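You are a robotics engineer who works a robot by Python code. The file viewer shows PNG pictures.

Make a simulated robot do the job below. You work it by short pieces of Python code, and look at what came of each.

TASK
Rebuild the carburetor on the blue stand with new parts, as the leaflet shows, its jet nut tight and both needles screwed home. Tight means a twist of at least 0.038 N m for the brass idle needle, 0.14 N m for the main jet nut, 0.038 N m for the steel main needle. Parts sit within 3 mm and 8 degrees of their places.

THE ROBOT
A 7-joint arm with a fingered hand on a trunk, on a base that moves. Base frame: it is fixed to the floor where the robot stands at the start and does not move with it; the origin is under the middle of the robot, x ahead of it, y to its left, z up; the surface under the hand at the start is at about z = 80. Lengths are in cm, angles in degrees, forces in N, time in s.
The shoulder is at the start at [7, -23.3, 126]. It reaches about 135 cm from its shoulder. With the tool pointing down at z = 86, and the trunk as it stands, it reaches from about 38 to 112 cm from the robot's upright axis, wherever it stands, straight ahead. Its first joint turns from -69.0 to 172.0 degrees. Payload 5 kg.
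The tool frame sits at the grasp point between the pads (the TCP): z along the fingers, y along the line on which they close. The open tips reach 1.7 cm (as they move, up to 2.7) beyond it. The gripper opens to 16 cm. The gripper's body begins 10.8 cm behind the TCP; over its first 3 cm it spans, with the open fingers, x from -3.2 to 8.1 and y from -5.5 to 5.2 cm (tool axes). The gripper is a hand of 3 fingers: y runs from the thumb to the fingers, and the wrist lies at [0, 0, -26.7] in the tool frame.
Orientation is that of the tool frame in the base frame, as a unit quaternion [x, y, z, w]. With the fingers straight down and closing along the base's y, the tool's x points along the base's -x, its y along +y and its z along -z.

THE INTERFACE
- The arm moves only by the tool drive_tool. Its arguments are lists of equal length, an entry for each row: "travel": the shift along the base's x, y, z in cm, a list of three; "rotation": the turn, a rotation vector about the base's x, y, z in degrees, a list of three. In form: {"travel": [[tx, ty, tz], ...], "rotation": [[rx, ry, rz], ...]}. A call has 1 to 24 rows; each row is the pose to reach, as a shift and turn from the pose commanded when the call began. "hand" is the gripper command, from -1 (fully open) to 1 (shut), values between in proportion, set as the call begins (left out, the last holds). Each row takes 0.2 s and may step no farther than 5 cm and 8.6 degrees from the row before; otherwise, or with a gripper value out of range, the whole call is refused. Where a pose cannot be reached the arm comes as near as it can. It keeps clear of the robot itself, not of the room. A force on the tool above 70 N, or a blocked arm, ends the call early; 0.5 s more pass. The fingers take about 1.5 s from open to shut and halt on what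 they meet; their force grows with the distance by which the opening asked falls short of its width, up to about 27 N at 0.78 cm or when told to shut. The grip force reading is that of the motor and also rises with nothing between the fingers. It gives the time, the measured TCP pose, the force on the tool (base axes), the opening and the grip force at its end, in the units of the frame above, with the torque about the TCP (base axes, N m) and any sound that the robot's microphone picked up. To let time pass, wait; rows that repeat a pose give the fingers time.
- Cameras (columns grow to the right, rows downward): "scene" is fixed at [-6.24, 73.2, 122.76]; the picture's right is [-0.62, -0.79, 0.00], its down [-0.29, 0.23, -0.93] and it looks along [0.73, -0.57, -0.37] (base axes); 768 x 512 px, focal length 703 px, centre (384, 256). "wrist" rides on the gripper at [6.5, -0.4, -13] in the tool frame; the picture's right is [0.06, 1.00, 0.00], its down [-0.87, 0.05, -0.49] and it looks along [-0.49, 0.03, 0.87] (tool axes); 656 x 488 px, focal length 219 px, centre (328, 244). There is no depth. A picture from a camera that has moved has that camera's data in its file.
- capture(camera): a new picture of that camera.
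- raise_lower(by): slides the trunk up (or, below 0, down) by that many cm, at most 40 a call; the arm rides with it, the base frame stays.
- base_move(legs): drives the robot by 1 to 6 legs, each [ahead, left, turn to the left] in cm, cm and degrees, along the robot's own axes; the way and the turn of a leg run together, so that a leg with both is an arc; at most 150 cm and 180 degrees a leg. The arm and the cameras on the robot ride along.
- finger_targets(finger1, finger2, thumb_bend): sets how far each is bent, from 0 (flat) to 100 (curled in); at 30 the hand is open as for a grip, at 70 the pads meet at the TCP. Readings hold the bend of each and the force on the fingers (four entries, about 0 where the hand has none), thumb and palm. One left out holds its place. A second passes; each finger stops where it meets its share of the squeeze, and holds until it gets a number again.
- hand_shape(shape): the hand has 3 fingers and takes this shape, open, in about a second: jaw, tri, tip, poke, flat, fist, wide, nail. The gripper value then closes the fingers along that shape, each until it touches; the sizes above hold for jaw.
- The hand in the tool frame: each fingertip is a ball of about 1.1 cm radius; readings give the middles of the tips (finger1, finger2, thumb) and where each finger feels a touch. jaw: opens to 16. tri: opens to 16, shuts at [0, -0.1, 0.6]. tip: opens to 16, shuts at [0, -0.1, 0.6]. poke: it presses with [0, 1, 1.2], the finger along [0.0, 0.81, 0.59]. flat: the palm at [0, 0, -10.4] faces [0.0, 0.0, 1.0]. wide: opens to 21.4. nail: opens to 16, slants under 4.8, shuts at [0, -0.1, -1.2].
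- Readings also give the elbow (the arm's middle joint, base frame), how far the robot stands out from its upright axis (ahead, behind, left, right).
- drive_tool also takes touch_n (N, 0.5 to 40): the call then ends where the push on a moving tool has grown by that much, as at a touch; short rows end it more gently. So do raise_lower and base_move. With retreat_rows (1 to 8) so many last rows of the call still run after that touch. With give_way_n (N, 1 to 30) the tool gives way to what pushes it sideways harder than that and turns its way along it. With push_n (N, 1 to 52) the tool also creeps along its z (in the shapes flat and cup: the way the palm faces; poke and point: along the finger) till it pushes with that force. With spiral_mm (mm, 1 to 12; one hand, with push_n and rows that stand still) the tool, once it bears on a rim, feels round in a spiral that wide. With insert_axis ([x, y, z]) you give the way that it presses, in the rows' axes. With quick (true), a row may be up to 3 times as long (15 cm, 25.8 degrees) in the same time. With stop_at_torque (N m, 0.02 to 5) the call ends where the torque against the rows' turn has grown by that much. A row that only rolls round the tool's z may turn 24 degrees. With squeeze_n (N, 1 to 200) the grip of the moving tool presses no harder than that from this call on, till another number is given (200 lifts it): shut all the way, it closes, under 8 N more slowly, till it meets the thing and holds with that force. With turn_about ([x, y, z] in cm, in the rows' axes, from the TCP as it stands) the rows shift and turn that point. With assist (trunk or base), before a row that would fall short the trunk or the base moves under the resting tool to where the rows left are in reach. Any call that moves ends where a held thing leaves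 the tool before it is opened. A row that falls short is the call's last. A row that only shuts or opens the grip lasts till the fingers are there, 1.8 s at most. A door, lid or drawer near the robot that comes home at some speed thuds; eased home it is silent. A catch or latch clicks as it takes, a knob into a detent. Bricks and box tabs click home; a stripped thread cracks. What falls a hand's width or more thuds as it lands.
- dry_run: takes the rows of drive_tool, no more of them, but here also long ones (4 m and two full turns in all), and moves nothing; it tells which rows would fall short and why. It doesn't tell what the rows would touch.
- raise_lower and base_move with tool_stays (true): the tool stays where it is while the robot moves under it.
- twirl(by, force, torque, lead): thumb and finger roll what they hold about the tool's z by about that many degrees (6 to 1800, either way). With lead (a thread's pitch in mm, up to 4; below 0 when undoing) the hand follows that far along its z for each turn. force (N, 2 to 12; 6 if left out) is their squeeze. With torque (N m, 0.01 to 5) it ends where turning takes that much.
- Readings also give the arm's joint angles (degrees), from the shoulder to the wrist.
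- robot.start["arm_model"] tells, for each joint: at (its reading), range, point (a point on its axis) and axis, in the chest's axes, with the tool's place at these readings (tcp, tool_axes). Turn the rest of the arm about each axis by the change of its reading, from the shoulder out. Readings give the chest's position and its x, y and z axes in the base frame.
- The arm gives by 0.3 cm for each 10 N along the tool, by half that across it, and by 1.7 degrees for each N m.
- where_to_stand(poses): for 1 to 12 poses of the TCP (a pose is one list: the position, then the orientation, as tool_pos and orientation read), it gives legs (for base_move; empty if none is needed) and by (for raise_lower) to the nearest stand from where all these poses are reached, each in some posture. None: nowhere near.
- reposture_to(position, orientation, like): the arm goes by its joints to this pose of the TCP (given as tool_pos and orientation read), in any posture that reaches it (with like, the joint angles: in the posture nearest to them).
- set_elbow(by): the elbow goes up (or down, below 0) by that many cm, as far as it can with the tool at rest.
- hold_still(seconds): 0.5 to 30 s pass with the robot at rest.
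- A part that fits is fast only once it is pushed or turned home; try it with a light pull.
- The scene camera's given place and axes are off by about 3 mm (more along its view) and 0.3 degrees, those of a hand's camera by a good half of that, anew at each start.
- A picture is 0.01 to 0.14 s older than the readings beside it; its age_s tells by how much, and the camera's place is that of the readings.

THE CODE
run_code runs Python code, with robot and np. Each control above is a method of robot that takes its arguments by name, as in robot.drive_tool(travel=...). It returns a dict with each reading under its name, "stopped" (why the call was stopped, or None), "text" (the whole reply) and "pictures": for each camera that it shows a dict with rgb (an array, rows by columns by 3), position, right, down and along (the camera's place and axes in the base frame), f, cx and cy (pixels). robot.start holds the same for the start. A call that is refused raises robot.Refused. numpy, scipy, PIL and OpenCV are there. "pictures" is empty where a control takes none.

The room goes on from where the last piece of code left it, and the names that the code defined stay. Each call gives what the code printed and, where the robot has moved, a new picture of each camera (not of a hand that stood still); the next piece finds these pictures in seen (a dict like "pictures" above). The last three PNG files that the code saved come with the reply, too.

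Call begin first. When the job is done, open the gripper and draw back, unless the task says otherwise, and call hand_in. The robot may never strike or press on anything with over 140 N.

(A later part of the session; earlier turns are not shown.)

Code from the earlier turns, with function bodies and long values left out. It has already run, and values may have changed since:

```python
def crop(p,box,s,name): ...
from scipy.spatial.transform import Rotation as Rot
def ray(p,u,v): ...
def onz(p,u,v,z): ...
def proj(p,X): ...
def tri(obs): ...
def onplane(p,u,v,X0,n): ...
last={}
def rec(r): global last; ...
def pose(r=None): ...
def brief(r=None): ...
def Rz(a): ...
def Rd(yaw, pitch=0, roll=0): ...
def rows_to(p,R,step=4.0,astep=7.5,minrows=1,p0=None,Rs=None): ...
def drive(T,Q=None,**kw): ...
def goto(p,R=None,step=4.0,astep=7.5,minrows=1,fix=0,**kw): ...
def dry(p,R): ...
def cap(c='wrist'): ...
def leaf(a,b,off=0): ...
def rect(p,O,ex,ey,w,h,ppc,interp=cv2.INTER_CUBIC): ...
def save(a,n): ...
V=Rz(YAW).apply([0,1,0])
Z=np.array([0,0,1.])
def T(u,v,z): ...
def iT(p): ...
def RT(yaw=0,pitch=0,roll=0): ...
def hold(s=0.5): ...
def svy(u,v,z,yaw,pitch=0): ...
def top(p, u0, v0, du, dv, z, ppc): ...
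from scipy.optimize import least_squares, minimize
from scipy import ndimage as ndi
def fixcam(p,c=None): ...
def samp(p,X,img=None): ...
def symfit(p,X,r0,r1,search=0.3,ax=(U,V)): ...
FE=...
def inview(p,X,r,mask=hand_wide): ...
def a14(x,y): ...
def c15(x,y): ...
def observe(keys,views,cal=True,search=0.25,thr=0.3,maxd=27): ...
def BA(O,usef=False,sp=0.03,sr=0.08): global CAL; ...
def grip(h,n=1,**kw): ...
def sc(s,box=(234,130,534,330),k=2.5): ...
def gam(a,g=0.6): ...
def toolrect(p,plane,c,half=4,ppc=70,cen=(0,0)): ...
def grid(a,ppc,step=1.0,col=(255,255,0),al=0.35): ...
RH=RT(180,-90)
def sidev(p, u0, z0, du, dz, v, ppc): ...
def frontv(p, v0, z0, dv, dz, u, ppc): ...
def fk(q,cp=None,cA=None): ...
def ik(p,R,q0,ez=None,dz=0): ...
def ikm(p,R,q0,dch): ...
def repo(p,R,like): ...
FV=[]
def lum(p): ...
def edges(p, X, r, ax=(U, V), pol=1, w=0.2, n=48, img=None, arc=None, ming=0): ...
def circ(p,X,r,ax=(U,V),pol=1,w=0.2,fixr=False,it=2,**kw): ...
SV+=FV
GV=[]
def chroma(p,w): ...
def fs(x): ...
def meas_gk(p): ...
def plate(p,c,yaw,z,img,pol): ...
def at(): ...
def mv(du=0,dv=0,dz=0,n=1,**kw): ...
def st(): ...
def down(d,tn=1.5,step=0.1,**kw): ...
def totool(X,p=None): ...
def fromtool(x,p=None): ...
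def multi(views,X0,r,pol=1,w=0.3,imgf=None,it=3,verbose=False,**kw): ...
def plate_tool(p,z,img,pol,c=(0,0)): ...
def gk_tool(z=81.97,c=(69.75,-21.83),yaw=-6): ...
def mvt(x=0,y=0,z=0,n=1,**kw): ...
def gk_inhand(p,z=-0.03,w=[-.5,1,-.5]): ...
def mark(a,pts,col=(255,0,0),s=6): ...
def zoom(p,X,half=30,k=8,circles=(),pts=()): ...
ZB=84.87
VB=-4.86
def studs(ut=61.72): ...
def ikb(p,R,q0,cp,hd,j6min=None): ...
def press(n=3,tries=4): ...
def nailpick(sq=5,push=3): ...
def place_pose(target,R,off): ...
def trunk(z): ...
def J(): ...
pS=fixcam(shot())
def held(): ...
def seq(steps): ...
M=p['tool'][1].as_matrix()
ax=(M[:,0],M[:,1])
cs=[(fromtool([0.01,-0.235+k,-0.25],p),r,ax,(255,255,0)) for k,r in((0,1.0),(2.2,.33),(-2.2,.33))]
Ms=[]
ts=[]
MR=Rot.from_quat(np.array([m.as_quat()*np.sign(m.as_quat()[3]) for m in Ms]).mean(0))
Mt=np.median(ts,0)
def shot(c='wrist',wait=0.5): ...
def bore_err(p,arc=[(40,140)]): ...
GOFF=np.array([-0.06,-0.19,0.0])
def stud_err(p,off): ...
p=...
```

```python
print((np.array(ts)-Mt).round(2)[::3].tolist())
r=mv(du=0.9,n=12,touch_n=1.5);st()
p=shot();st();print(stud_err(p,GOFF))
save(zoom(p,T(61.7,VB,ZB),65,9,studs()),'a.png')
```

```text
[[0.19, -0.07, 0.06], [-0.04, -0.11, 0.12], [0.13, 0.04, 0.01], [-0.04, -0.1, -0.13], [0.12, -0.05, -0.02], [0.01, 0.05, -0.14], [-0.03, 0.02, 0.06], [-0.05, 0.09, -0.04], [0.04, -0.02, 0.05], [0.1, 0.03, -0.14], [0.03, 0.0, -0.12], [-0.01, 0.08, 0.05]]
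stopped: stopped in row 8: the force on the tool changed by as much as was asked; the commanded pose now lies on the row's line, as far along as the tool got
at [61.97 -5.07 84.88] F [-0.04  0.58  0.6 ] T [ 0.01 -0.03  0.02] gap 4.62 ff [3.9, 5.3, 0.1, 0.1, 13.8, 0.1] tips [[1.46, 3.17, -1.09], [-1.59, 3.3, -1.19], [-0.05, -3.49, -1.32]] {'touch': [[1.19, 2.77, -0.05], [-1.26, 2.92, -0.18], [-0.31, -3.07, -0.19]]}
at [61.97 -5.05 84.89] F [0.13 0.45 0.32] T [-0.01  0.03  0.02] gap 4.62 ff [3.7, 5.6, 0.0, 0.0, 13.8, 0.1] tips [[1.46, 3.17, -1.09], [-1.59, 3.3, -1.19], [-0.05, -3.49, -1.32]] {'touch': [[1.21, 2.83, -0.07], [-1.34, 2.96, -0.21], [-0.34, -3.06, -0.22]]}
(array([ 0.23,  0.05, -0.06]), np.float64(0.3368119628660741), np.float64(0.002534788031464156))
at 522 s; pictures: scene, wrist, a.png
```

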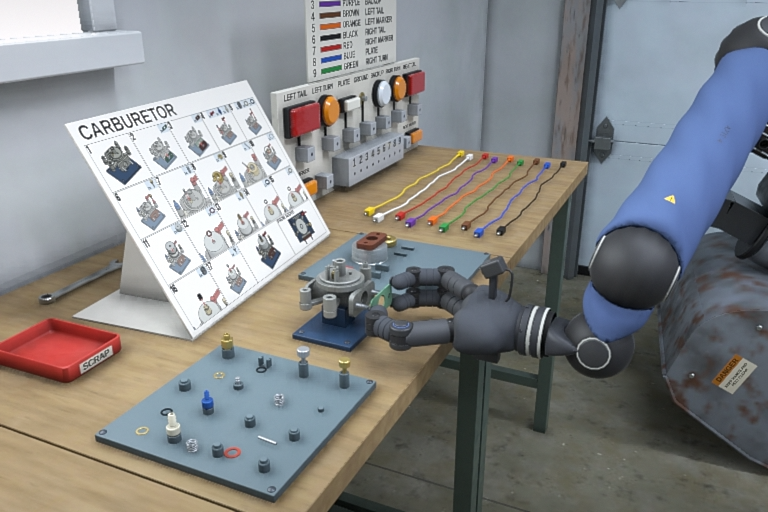

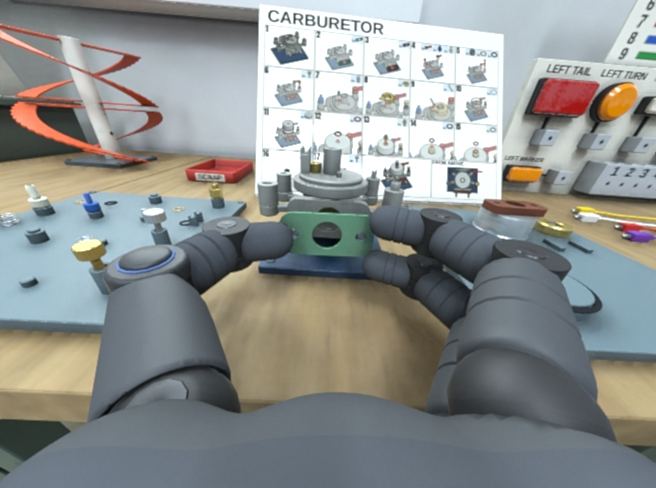

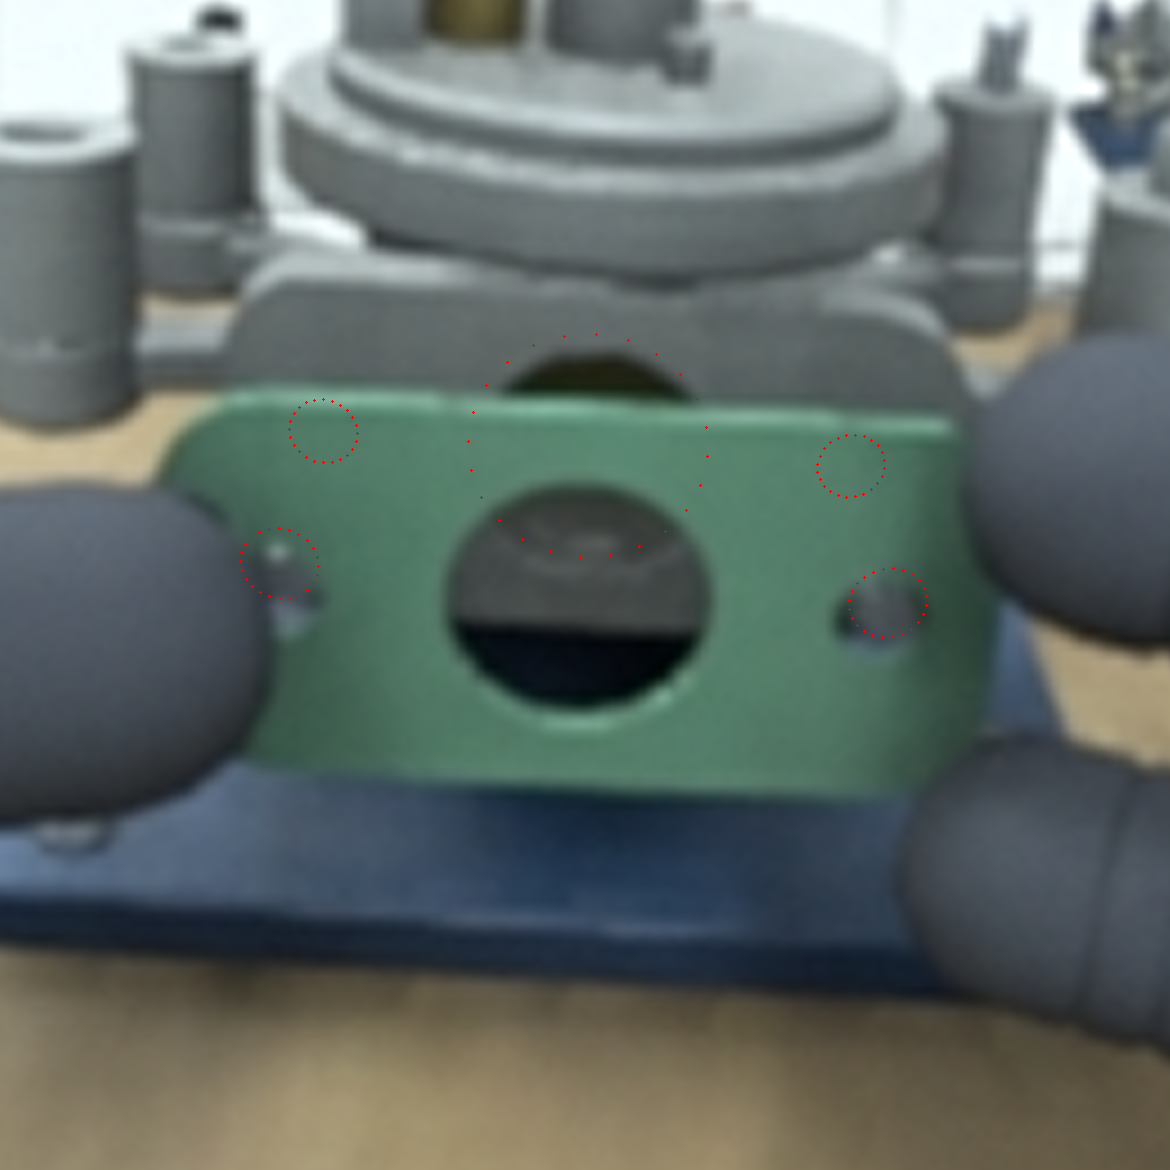

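```python
def turn(rv,d=(0,0,0),n=2,**kw):
    r=drive([T(*d)*(i+1)/n for i in range(n)],[T(*rv)*(i+1)/n for i in range(n)],**kw)
    if r['stopped']: print('stopped:',r['stopped'][:70])
    return r
turn((1.0,0,0),(0,0,0.05));hold();st()
r=mv(du=0.6,n=10,touch_n=2.5);st()
p=shot();st();print(stud_err(p,GOFF))
save(zoom(p,T(61.7,VB,ZB),65,9,studs()),'a.png')
```

```text
at [62.03 -5.01 84.95] F [-0.25 -0.21  0.11] T [-0.01 -0.02  0.03] gap 4.62 ff [3.8, 5.6, 0.0, 0.0, 13.3, 0.0] tips [[1.46, 3.17, -1.09], [-1.59, 3.3, -1.19], [-0.05, -3.49, -1.32]] {'touch': [[1.22, 2.83, -0.06], [-1.28, 2.89, -0.19], [-0.34, -3.14, -0.07]]}
stopped: stopped in row 6: the force on the tool changed by as much as was asked; the commanded pose now lies on the row's line, as far along as the tool got
at [62.34 -5.11 84.9 ] F [-0.36  0.18  0.4 ] T [ 0.02 -0.02  0.01] gap 4.62 ff [3.8, 5.6, 0.1, 0.0, 14.5, 0.1] tips [[1.46, 3.17, -1.09], [-1.59, 3.3, -1.19], [-0.05, -3.49, -1.32]] {'touch': [[1.16, 2.81, -0.11], [-1.24, 2.87, -0.23], [-0.3, -3.05, -0.11]]}
at [62.32 -5.08 84.82] F [ 0.15  0.43 -0.04] T [ 0.01 -0.03  0.01] gap 4.62 ff [3.9, 5.8, 0.0, 0.0, 14.2, 0.0] tips [[1.46, 3.17, -1.09], [-1.59, 3.3, -1.19], [-0.05, -3.49, -1.32]] {'touch': [[1.19, 2.83, -0.07], [-1.33, 2.92, -0.22], [-0.27, -3.11, -0.03]]}
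(array([ 0.67,  0.08, -0.03]), np.float64(-0.7102156183703361), np.float64(0.011582993501972276))
at 525 s; pictures: scene, wrist, a.png
```

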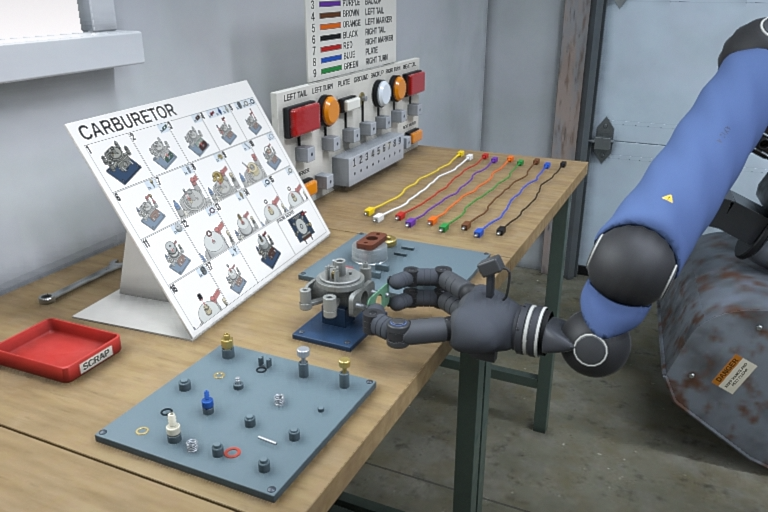

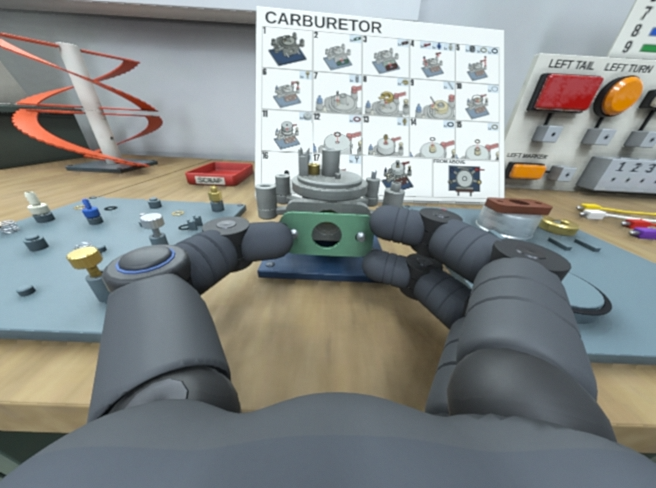

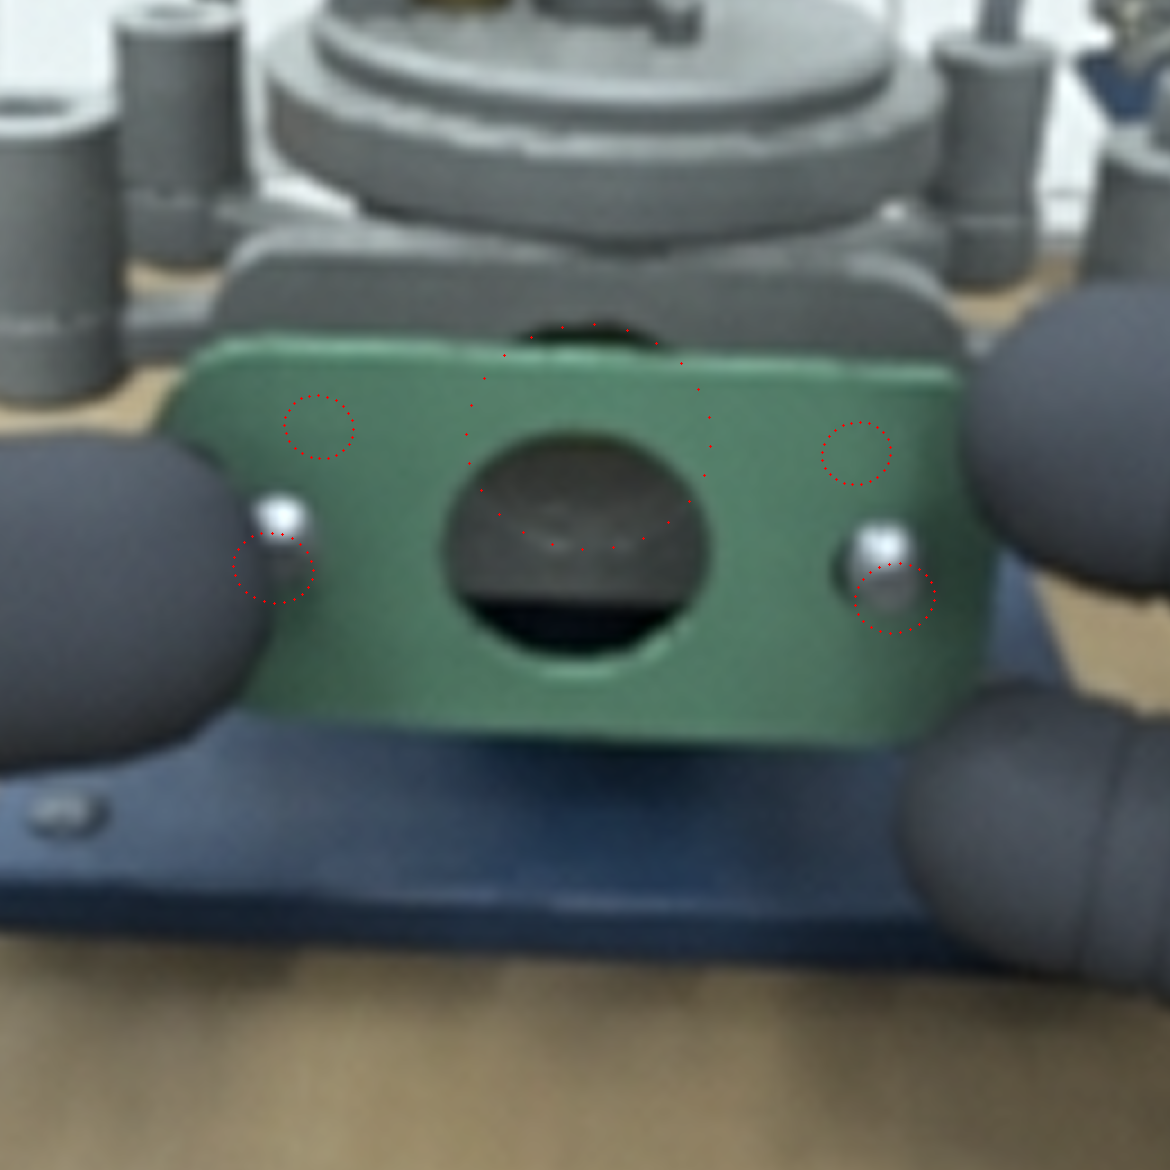

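```python
r=grip(0.3,n=3);st()
p=shot();st()
save(zoom(p,T(62.5,VB,ZB),70,8,studs()),'a.png')
```

```text
at [62.27 -5.08 84.82] F [-0.01 -0.19  0.11] T [0.04 0.   0.  ] gap 5.58 ff [0.0, 0.0, 0.1, 0.0, 0.1, 0.1] tips [[1.57, 3.95, -0.52], [-1.39, 3.81, -0.57], [-0.01, -3.97, -0.78]] 
at [62.27 -5.08 84.82] F [-0.64  0.27 -0.35] T [0.01 0.   0.  ] gap 5.58 ff [0.0, 0.0, 0.0, 0.0, 0.0, 0.0] tips [[1.57, 3.95, -0.52], [-1.39, 3.81, -0.57], [0.02, -4.0, -0.71]]
at 527 s; pictures: scene, wrist, a.png
```

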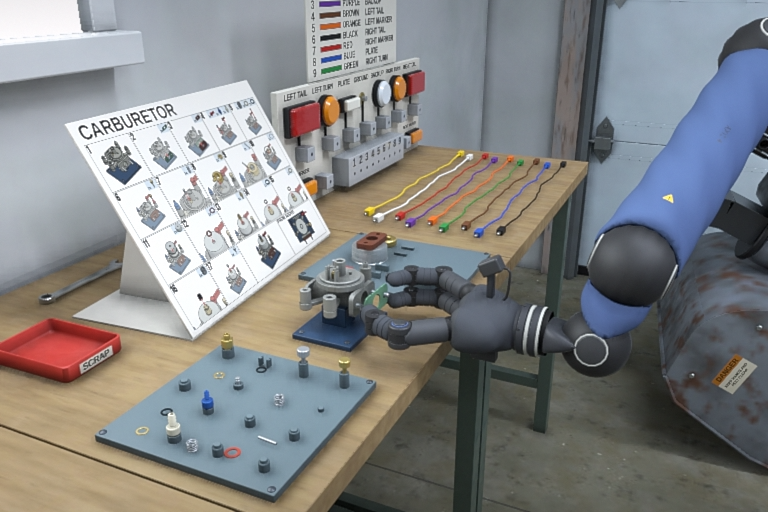

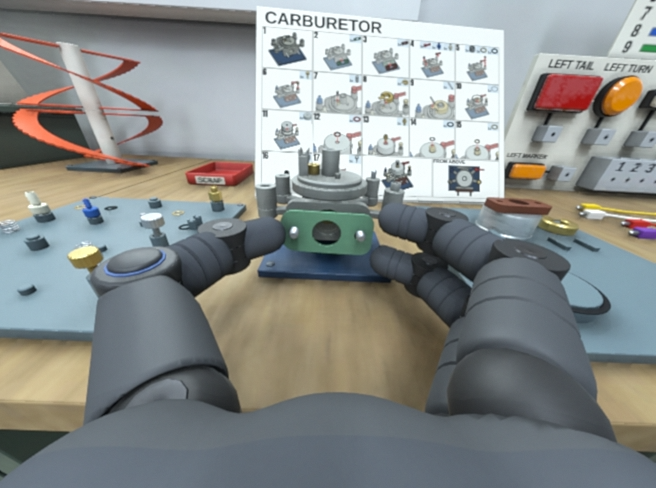

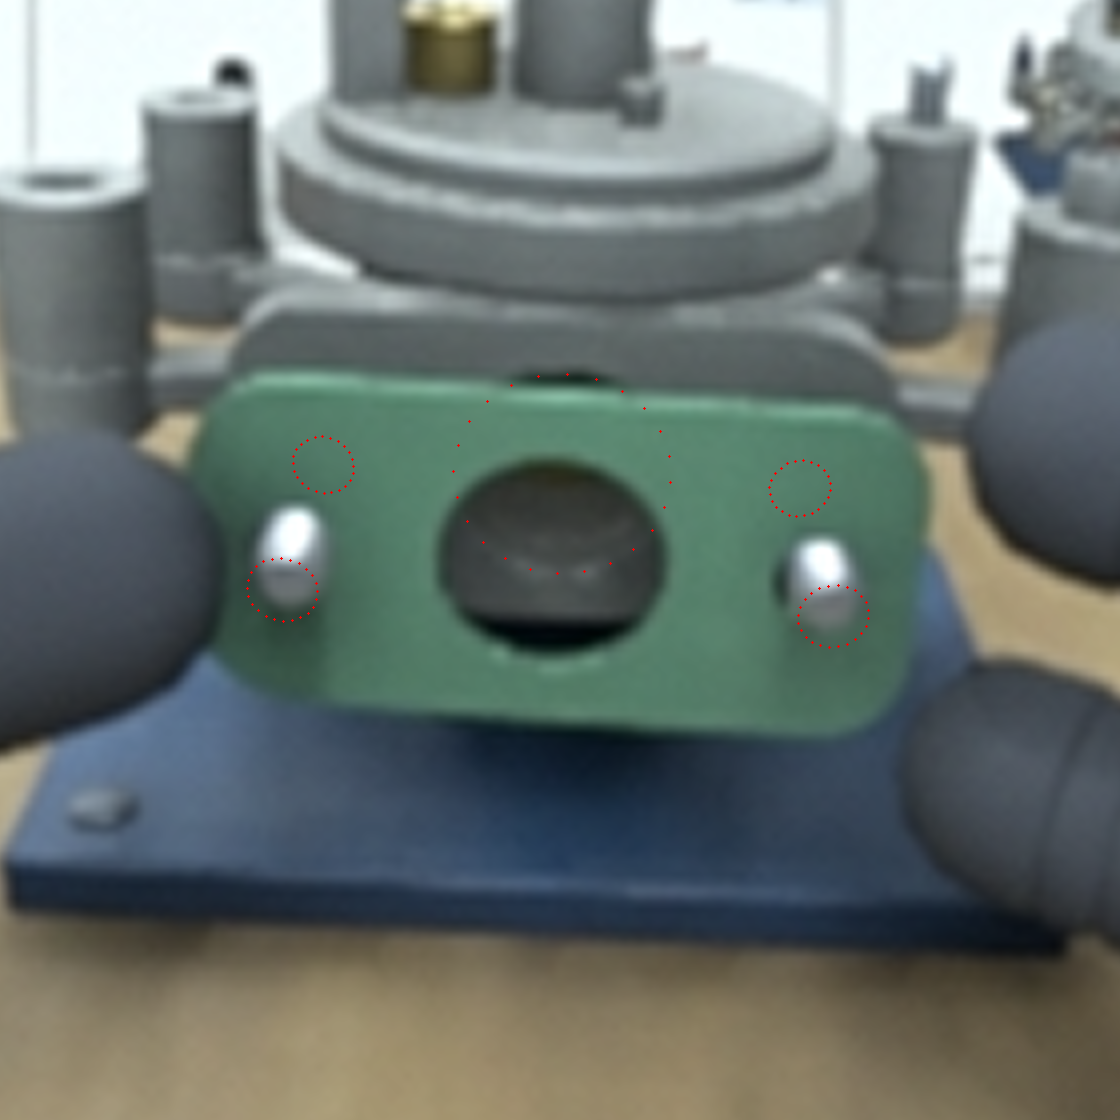

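```python
grip(0.15,n=2);mv(du=-3,n=4)
rec(robot.hand_shape(shape='tip'));grip(0.35,squeeze_n=6);st()
tips=np.array(last['fingertips']);yoff=tips[2,1]+3.8   # thumb 3.8 from the gasket's middle
goto(place_pose(T(60.2,VB,ZB),RH,[0,yoff,0]),RH,step=0.5);st()
p=shot();print(bore_err(p,[(70,110)]),iT(fromtool([0,yoff,0],p)))
save(zoom(p,T(62.5,VB,ZB),75,7,studs()),'a.png')
```

```text
at [59.34 -5.07 84.94] F [-0.11  0.03 -0.16] T [0.01 0.   0.03] gap 5.09 ff [0.0, 0.0, 0.1, 0.0, 0.0, 0.1] tips [[1.48, 3.36, 0.62], [-1.52, 3.4, 0.62], [-0.08, -3.76, 0.51]] 
at [60.15 -4.72 84.87] F [-0.01 -0.67 -0.3 ] T [-0.   -0.01  0.  ] gap 5.25 ff [0.0, 0.0, 0.0, 0.1, 0.1, 0.0] tips [[1.58, 3.55, 0.58], [-1.54, 3.57, 0.55], [-0.08, -3.76, 0.51]] 
(array([ 0.  , -0.18,  0.05]), np.float64(0.007539837816652628)) [60.27 -4.87 84.86]
at 534 s; pictures: scene, wrist, a.png
```

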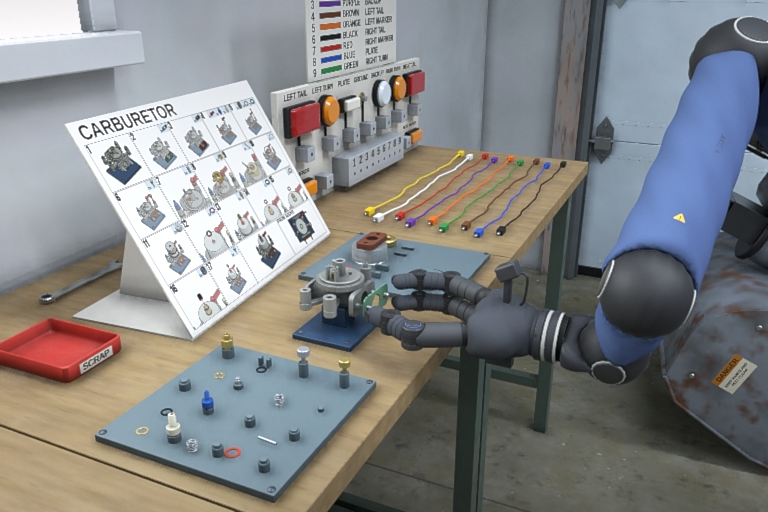

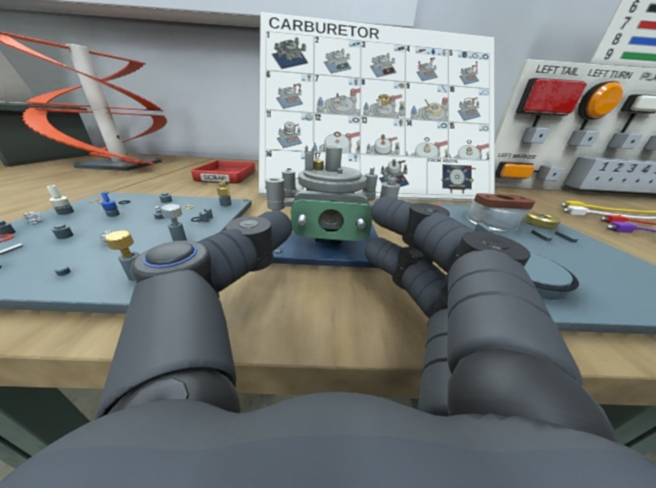

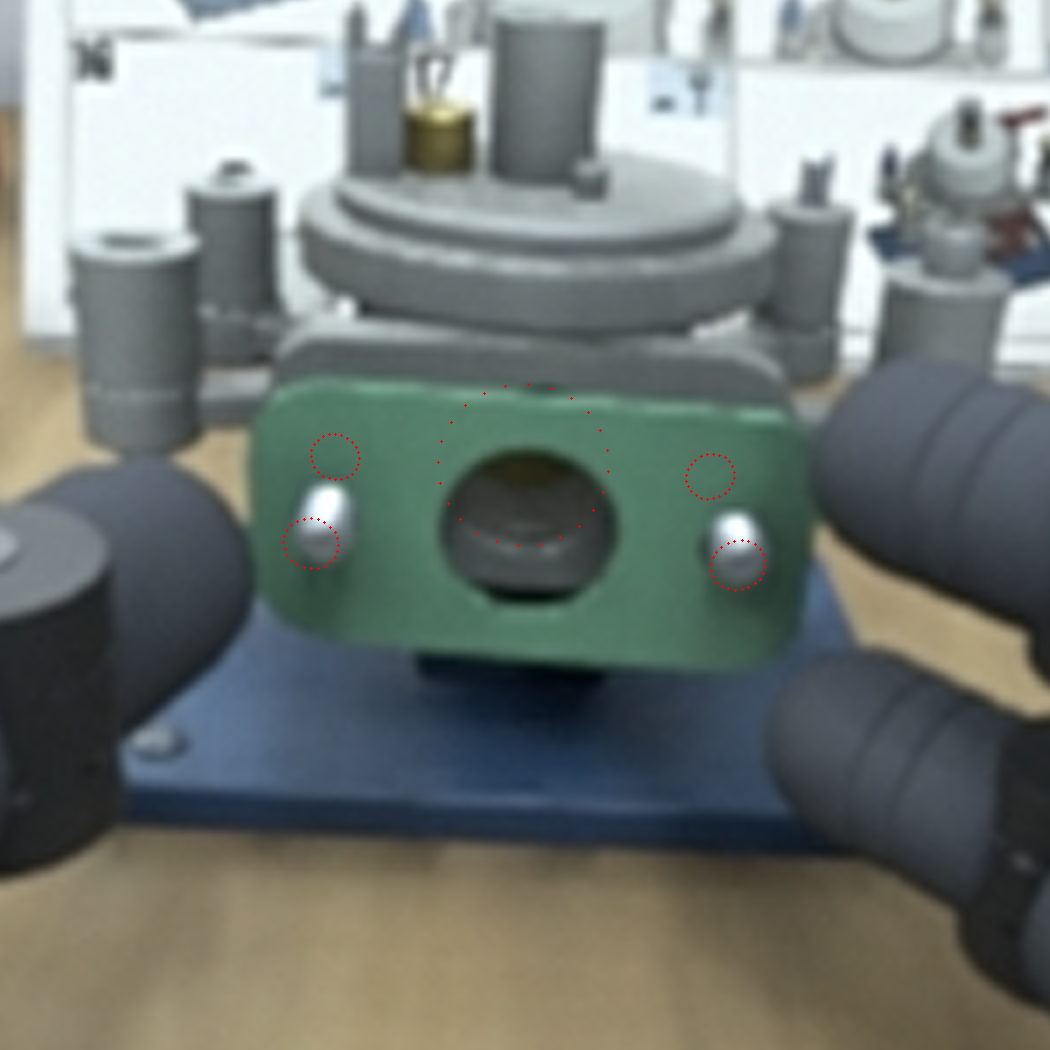

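```python
mv(dv=-0.08)
r=mv(du=2.9,n=24,touch_n=3);st()
p=shot();st()
save(zoom(p,T(63.5,VB,ZB),75,7,studs()),'a.png')
```

```text
stopped: stopped in row 24: the force on the tool changed by as much as was asked; the commanded pose now lies on the row's line, as far along as the tool got
at [62.78 -4.81 84.8 ] F [-0.98  0.28 -0.1 ] T [0. 0. 0.] gap 5.32 ff [0.4, 0.5, 0.0, 0.1, 1.1, 0.0] tips [[1.45, 3.74, 0.63], [-1.5, 3.6, 0.57], [-0.08, -3.76, 0.51]] {'touch': [[1.4, 3.02, 1.36], [-1.51, 3.02, 1.36], [-0.01, -3.2, 1.2]]}
at [62.77 -4.8  84.79] F [-1.51 -0.48 -0.1 ] T [ 0.    0.02 -0.03] gap 5.18 ff [0.4, 1.3, 0.1, 0.1, 1.0, 0.1] tips [[1.45, 3.74, 0.63], [-1.56, 3.76, 0.65], [-0.08, -3.76, 0.51]] {'touch': [[1.27, 2.99, 1.45], [-1.47, 3.0, 1.4], [0.05, -3.17, 1.46]]}
at 540 s; pictures: scene, wrist, a.png
```

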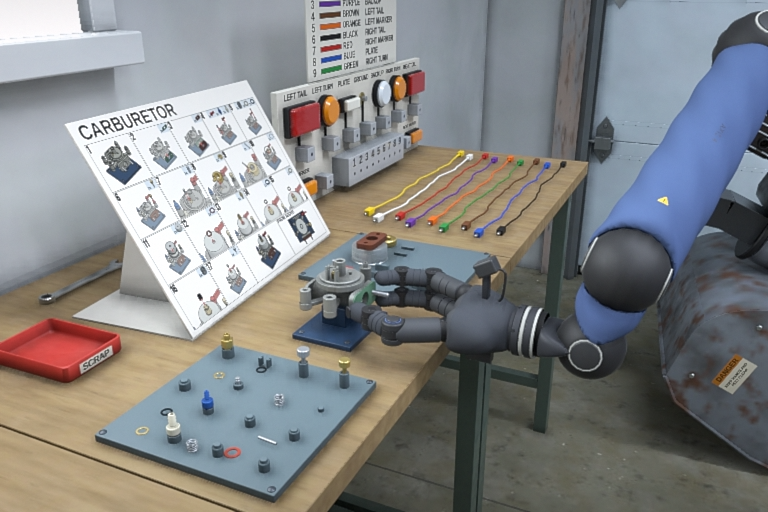

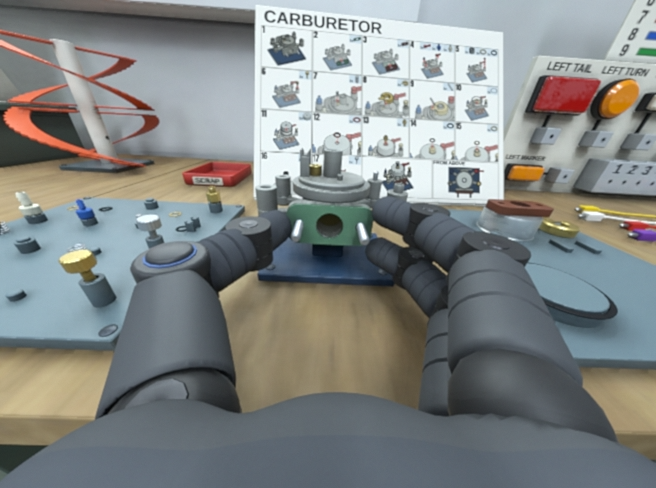

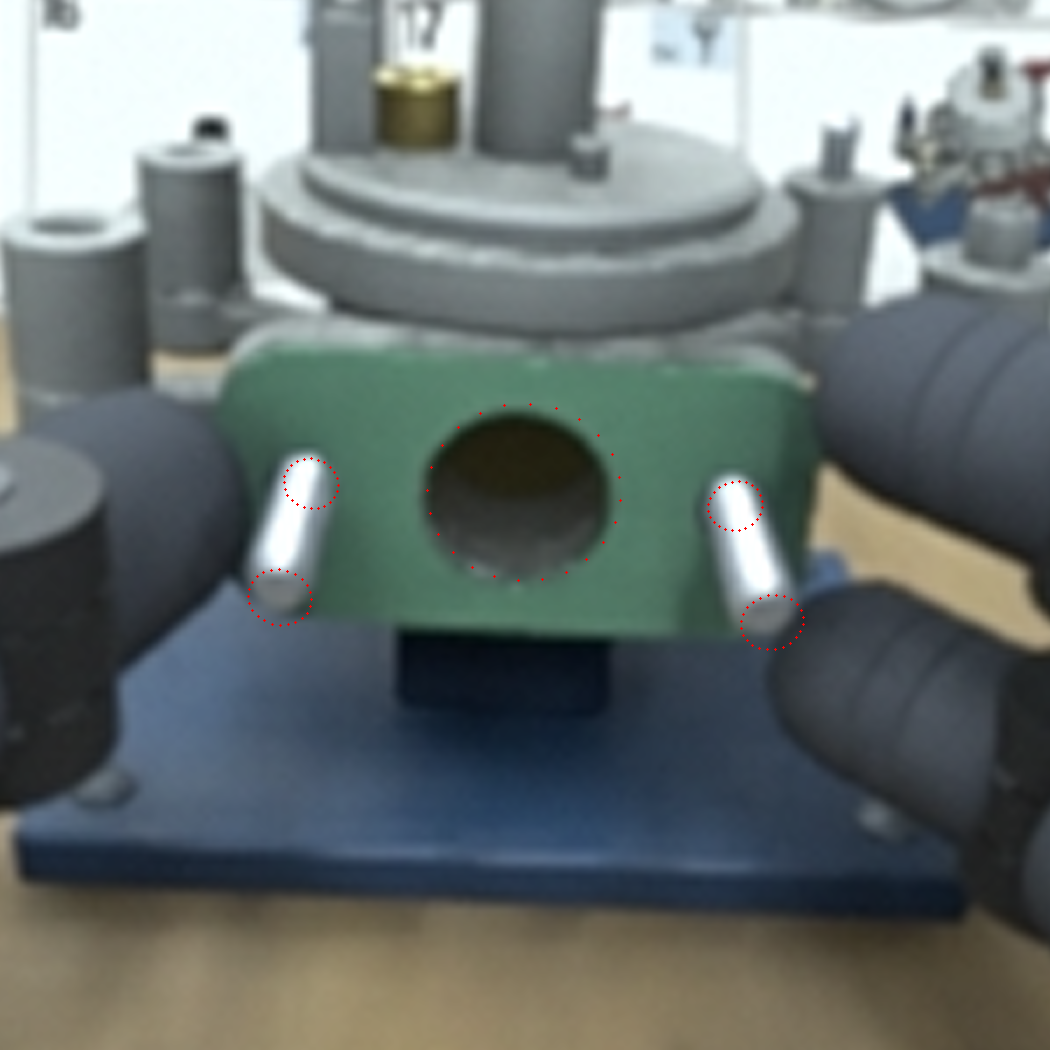

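```python
grip(0.2,n=2);mv(du=-4,n=5)
goto(T(58.5,-4.86,87.5),RH);goto(T(59,-4.86,90),RT(180,-40));trunk(110);goto(T(59,-4.86,93),RT(180))
grip(0.05)
goto(T(68,-20,93),RT(180));goto(T(74,-26.45,88),RT(180));J()
p=shot();o=plate(p,(74.0,-26.4),0,84.32,chroma(p,[1,-.5,-.5]),1);print(o)
save(grid(top(p,74,-26.4,8,12,84.32,80),80),'a.png')
```

```text
J [118.8, 27.2, -136.7, 66.3, -70.1, 35.9, -145.0] chest z 110.19 elbow [ 30.88 -34.71 132.37] at [ 74.   -26.39  88.01] None
(array([ 73.61, -26.61,  84.32]), array([ 73.58, -26.62,  84.32]), np.float64(4.409740884375189), np.float64(-0.4121029834509078))
at 556 s; pictures: scene, wrist, a.png
```

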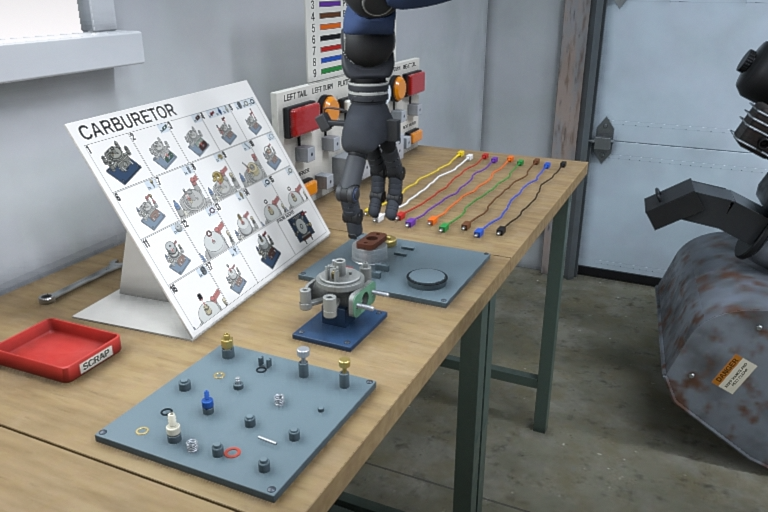

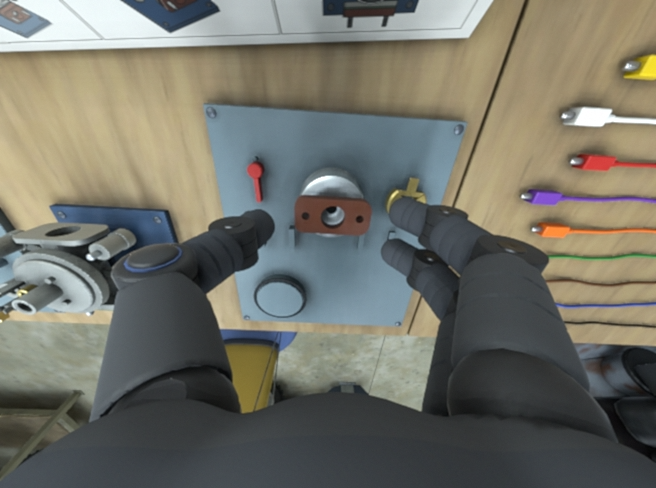

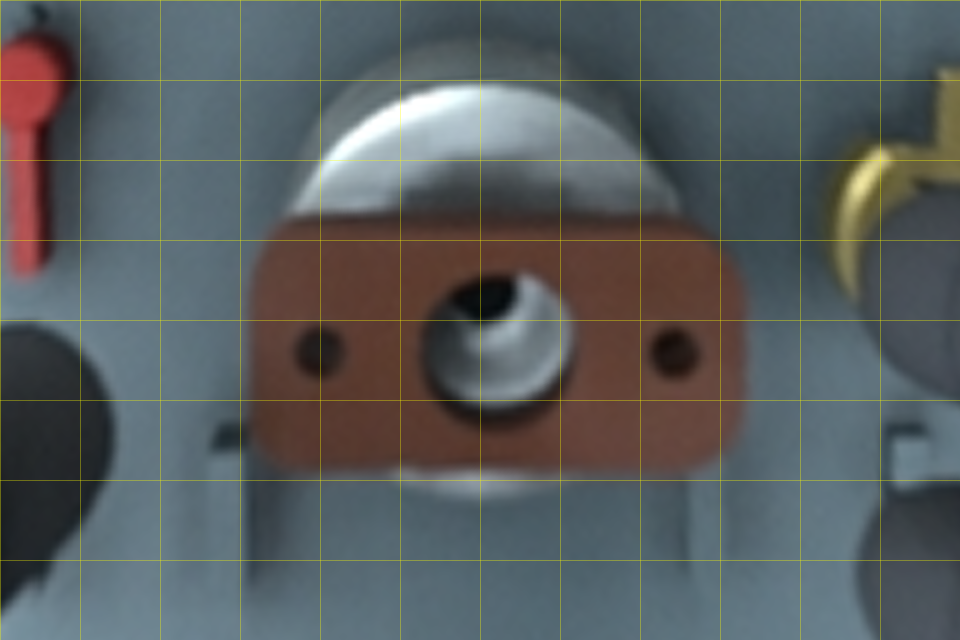

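```python
def sp_tool(c=(73.6,-26.6),z=84.32):
    p=shot();o=plate(p,c,0,z,chroma(p,[1,-.5,-.5]),1);t=totool(T(*o[1]),p);print('spacer',o[1],round(o[2],3),round(o[3],1),'tool',t);return o,t,p
goto(T(73.6,-26.6,84.5),RT(179.6),step=1,touch_n=3)
for i in range(6):
    o,t,p=sp_tool()
    if abs(t[0])<0.06 and abs(t[1]+0.05)<0.12 and abs(t[2]-0.2)<0.1: break
    mvt(t[0],t[1]+0.05,t[2]-0.2)
r=grip(1.0,n=3,squeeze_n=7.5);hold(1.5);st();sp_tool()
mv(dz=0.5,n=3);hold(2);st()
def sp_inhand(p,z=0.2):
    M=p['tool'][1].as_matrix();ax=(M[:,0],M[:,1]);out=[]
    for k in (2.2,-2.2):
        X,r,res,n=circ(p,fromtool([0,k-0.05,z],p),.33,ax,pol=1,w=0.25,img=chroma(p,[1,-.5,-.5]),it=3);out.append(totool(X,p))
    a,b=out;print('mid',((a+b)/2).round(3).tolist(),'dist',np.linalg.norm(a-b).round(3),'ang',np.degrees(np.arctan2(-(a-b)[0],(a-b)[1])).round(2))
    return (a+b)/2
for i in range(3): sp_inhand(shot(wait=3))
st()
```

```text
spacer [ 73.52 -26.62  84.32] 4.416 -0.6 tool [0.08 0.03 0.22]
spacer [ 73.82 -26.62  84.32] 4.359 -0.3 tool [ 0.1  -0.1   0.08]
spacer [ 73.61 -26.58  84.32] 4.375 -0.2 tool [-0.03 -0.02  0.25]
at [ 73.75 -26.72  84.72] F [-0.09  0.01 -0.18] T [ 0.    0.02 -0.01] gap 5.78 ff [3.4, 3.3, 0.0, 0.0, 6.6, 0.0] tips [[1.5, 4.08, 0.66], [-1.49, 3.92, 0.53], [0.01, -4.07, 0.53]] {'touch': [[1.5, 3.09, 0.57], [-1.48, 3.13, 0.64], [-0.04, -3.07, 0.49]]}
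spacer [ 73.63 -26.61  84.32] 4.406 -0.4 tool [-0.01  0.01  0.25]
at [ 73.72 -26.61  85.16] F [-0.03  0.   -0.12] T [-0.01  0.04  0.02] gap 5.78 ff [3.2, 3.2, 0.0, 0.0, 6.7, 0.0] tips [[1.5, 4.08, 0.66], [-1.49, 3.92, 0.53], [0.01, -4.07, 0.53]] {'touch': [[1.54, 3.12, 0.64], [-1.46, 3.11, 0.59], [0.05, -3.11, 0.48]]}
mid [0.006, 0.005, 0.2] dist 4.355 ang 0.18
mid [0.007, 0.013, 0.2] dist 4.35 ang 0.17
mid [0.006, 0.019, 0.2] dist 4.358 ang 0.13
at [ 73.72 -26.61  85.16] F [ 0.18 -0.17 -0.12] T [-0.02  0.    0.02] gap 5.78 ff [3.3, 3.3, 0.0, 0.0, 6.6, 0.0] tips [[1.5, 4.08, 0.66], [-1.49, 3.92, 0.53], [0.01, -4.07, 0.53]] {'touch': [[1.46, 3.11, 0.51], [-1.59, 3.12, 0.61], [-0.01, -3.06, 0.47]]}
at 577 s; pictures: scene, wrist
```

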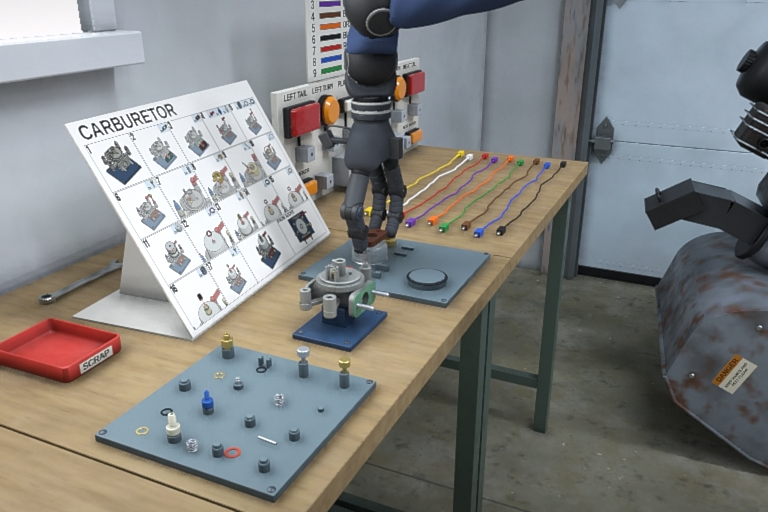

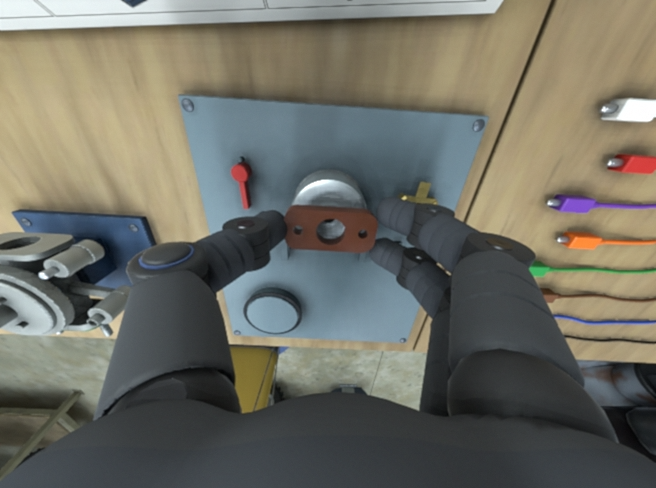

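```python
ok=seq([lambda:mv(dz=3,n=5),
 lambda:goto(T(62,-19,90),RT(180),step=0.8,astep=3),
 lambda:goto(T(59,-12,92),RT(180),step=0.8,astep=3),
 lambda:goto(T(58.5,-4.86,90),RT(180),step=0.8,astep=3),
 lambda:goto(T(58.5,-4.86,88),RT(180,-40),step=0.8,astep=2),
 lambda:trunk(85),
 lambda:goto(T(58.8,-4.86,86),RH,step=0.8,astep=2.2),
 lambda:goto(T(59.8,VB,ZB),RH,step=0.5,touch_n=2)])
J();p=shot();sp_inhand(p,0.3);st()
M=p['tool'][1].as_matrix();ax=(M[:,0],M[:,1])
cs=[(fromtool([-0.05,0.01+k,0.3],p),r,ax,(255,255,0)) for k,r in((0,1.0),(2.2,.33),(-2.2,.33))]
save(zoom(p,T(61.5,VB,ZB),65,9,studs()+cs),'a.png')
```

```text
held [3.4, 3.3, 0.0, 0.0, 6.6, 0.0] 5.78 None
held [3.3, 3.4, 0.0, 0.0, 6.5, 0.1] 5.78 None
held [3.3, 3.3, 0.0, 0.0, 6.6, 0.0] 5.78 None
held [3.3, 3.4, 0.0, 0.0, 6.6, 0.0] 5.78 None
held [3.2, 3.4, 0.1, 0.0, 6.6, 0.1] 5.78 None
held [3.3, 3.3, 0.0, 0.0, 6.5, 0.0] 5.78 None
held [3.3, 3.4, 0.0, 0.1, 6.7, 0.1] 5.75 None
held [3.3, 3.2, 0.1, 0.0, 6.6, 0.0] 5.75 None
J [132.9, 28.9, -131.5, 134.0, -74.9, -73.8, -68.9] chest z 84.86 elbow [ 23.53 -36.18 117.62] at [59.85 -4.95 84.93] None
mid [-0.036, 0.025, 0.3] dist 4.375 ang 0.21
at [59.84 -4.99 84.89] F [ 0.15 -0.02 -0.23] T [ 0.01 -0.02  0.02] gap 5.75 ff [3.3, 3.3, 0.0, 0.0, 6.6, 0.0] tips [[1.5, 4.08, 0.66], [-1.49, 3.92, 0.53], [-0.03, -4.01, 0.5]] {'touch': [[1.45, 3.11, 0.63], [-1.46, 3.07, 0.64], [-0.02, -3.14, 0.56]]}
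at 603 s; pictures: scene, wrist, a.png
```

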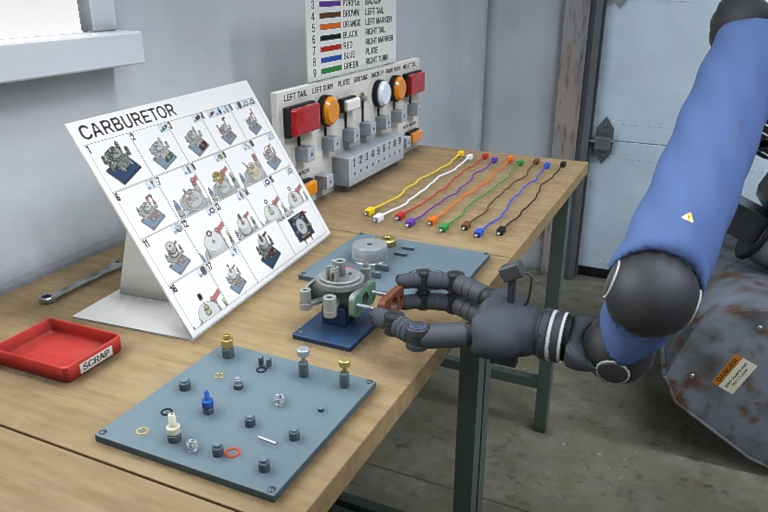

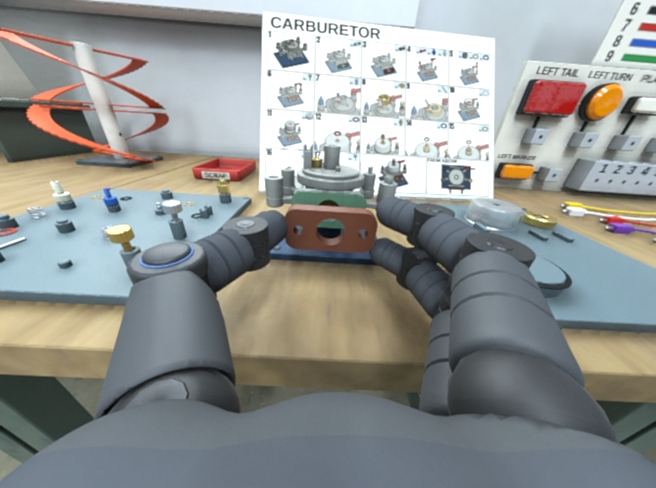

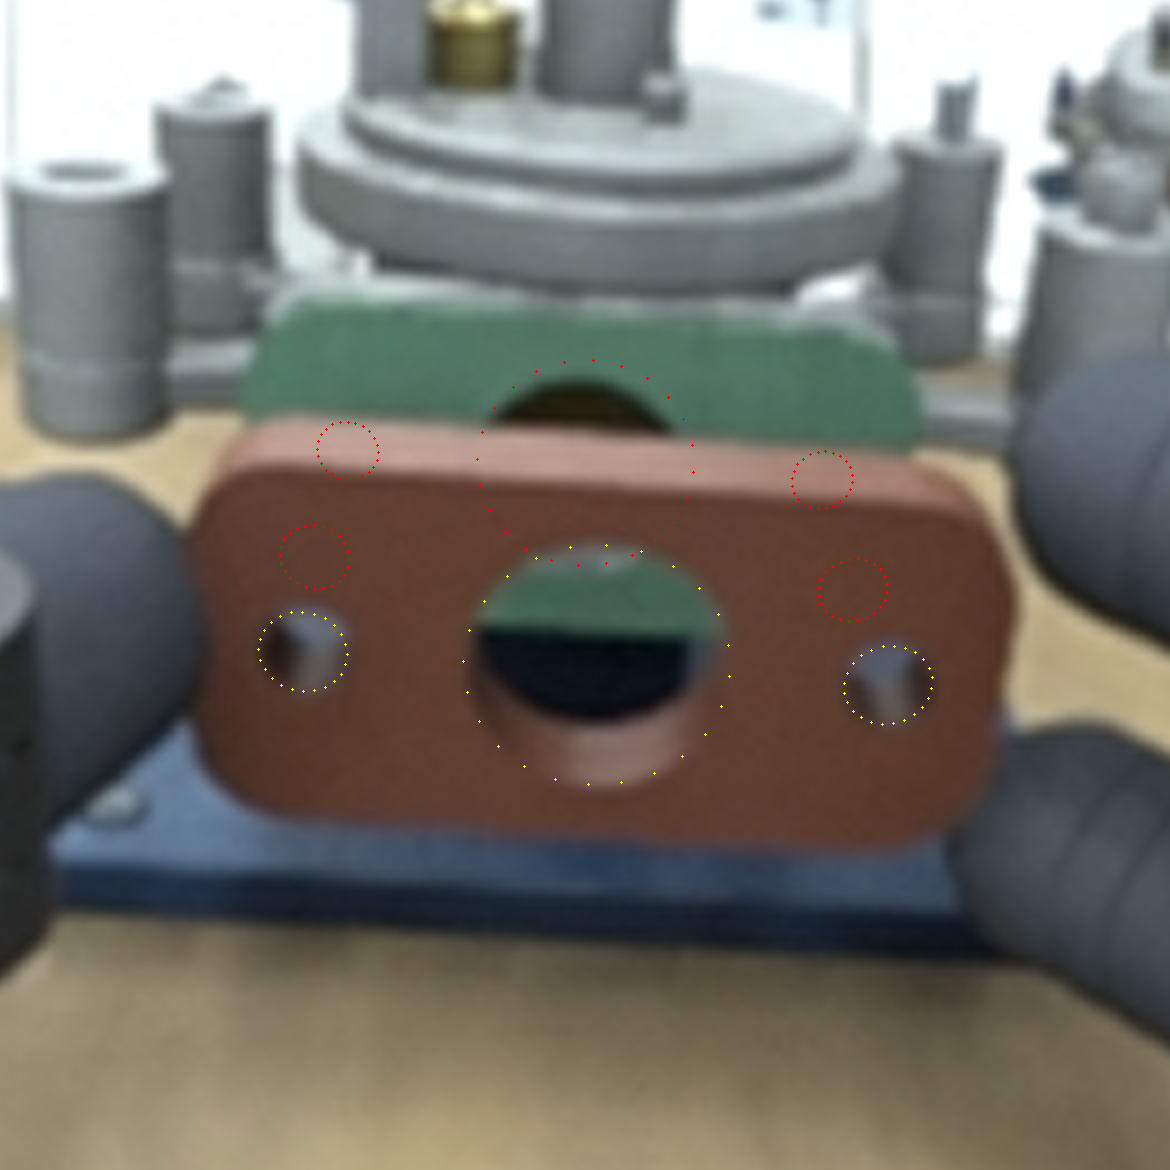

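```python
def match(p,q,X,half,imgf,ax=(V,Z),hv=None,search=0.3):
    # shift d (in ax) such that p at X+d looks like q at X
    hv=half if hv is None else hv
    a=np.linspace(-half,half,25);b=np.linspace(-hv,hv,25)
    G=X+a[None,:,None]*ax[0]+b[:,None,None]*ax[1]
    Ip=ndi.gaussian_filter(imgf(p),0.5);Iq=ndi.gaussian_filter(imgf(q),0.5)
    t=samp(q,G,Iq).ravel();t=t-t.mean();t/=np.linalg.norm(t)
    def c(d):
        s=samp(p,G+d[0]*ax[0]+d[1]*ax[1],Ip).ravel();s=s-s.mean();return 1-s@t/np.linalg.norm(s)
    g=np.linspace(-search,search,7);best=min((c((i,j)),i,j) for i in g for j in g)
    r=minimize(c,best[1:],method='Nelder-Mead',options=dict(xatol=1e-3,fatol=1e-6,initial_simplex=np.array(best[1:])+np.array([[0,0],[.04,0],[0,.04]])))
    return r.x,1-r.fun
yel=lambda p:chroma(p,[.5,.5,-1])
def front_err(p):
    d1,c1=match(p,pS,T(67.3,-3.55,88.1),0.6,yel);d2,c2=match(p,pS,FE['bwhite'][0],0.55,lum,hv=0.22)
    return (d1+d2)/2,(d1.round(3).tolist(),d2.round(3).tolist(),round(c1,2),round(c2,2))
SOFF=np.array([-0.05,0.02,1.1])
for i in range(10):
    p=shot();e_,info=front_err(p);d=iT(fromtool(SOFF,p))-[0,e_[0],e_[1]]-[61.8,VB,ZB]
    ang=np.degrees(np.arcsin(p['tool'][1].apply([0,1,0])[2]))
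    print(d,round(ang,2),info)
    if abs(d[1])<0.045 and abs(d[2])<0.045 and d[0]>-0.4 and abs(ang+0.4)<0.35: break
    turn((ang+0.4,0,0),(-0.25-d[0],-d[1],-d[2]),touch_n=2)
r=mv(du=0.9,n=12,touch_n=1.5);st()
p=shot();save(zoom(p,T(61.7,VB,ZB),65,9,studs()),'a.png')
```

```text
[-0.81 -0.11 -0.08] 0.08 ([0.018, -0.039], [-0.012, -0.023], np.float64(1.0), np.float64(0.98))
[-0.35 -0.06  0.01] -0.58 ([0.061, 0.087], [0.058, 0.099], np.float64(1.0), np.float64(0.97))
[-0.3   0.07  0.01] -0.14 ([-0.047, 0.017], [-0.068, 0.02], np.float64(0.99), np.float64(0.98))
[-0.29  0.01  0.01] -0.64 ([0.004, -0.148], [-0.002, -0.121], np.float64(1.0), np.float64(0.97))
stopped: stopped in row 12: the force on the tool changed by as much as was asked; the commanded pose now lies on the row's line, as far along as the tool got
at [61.2  -4.87 85.  ] F [0.36 0.27 0.  ] T [0.03 0.01 0.03] gap 5.77 ff [3.6, 3.0, 0.0, 0.0, 7.2, 0.0] tips [[1.5, 4.08, 0.66], [-1.47, 3.93, 0.68], [-0.05, -4.0, 0.43]] {'touch': [[1.41, 3.1, 0.6], [-1.47, 3.11, 0.73], [0.05, -3.01, 0.55]]}
at 612 s; pictures: scene, wrist, a.png
```

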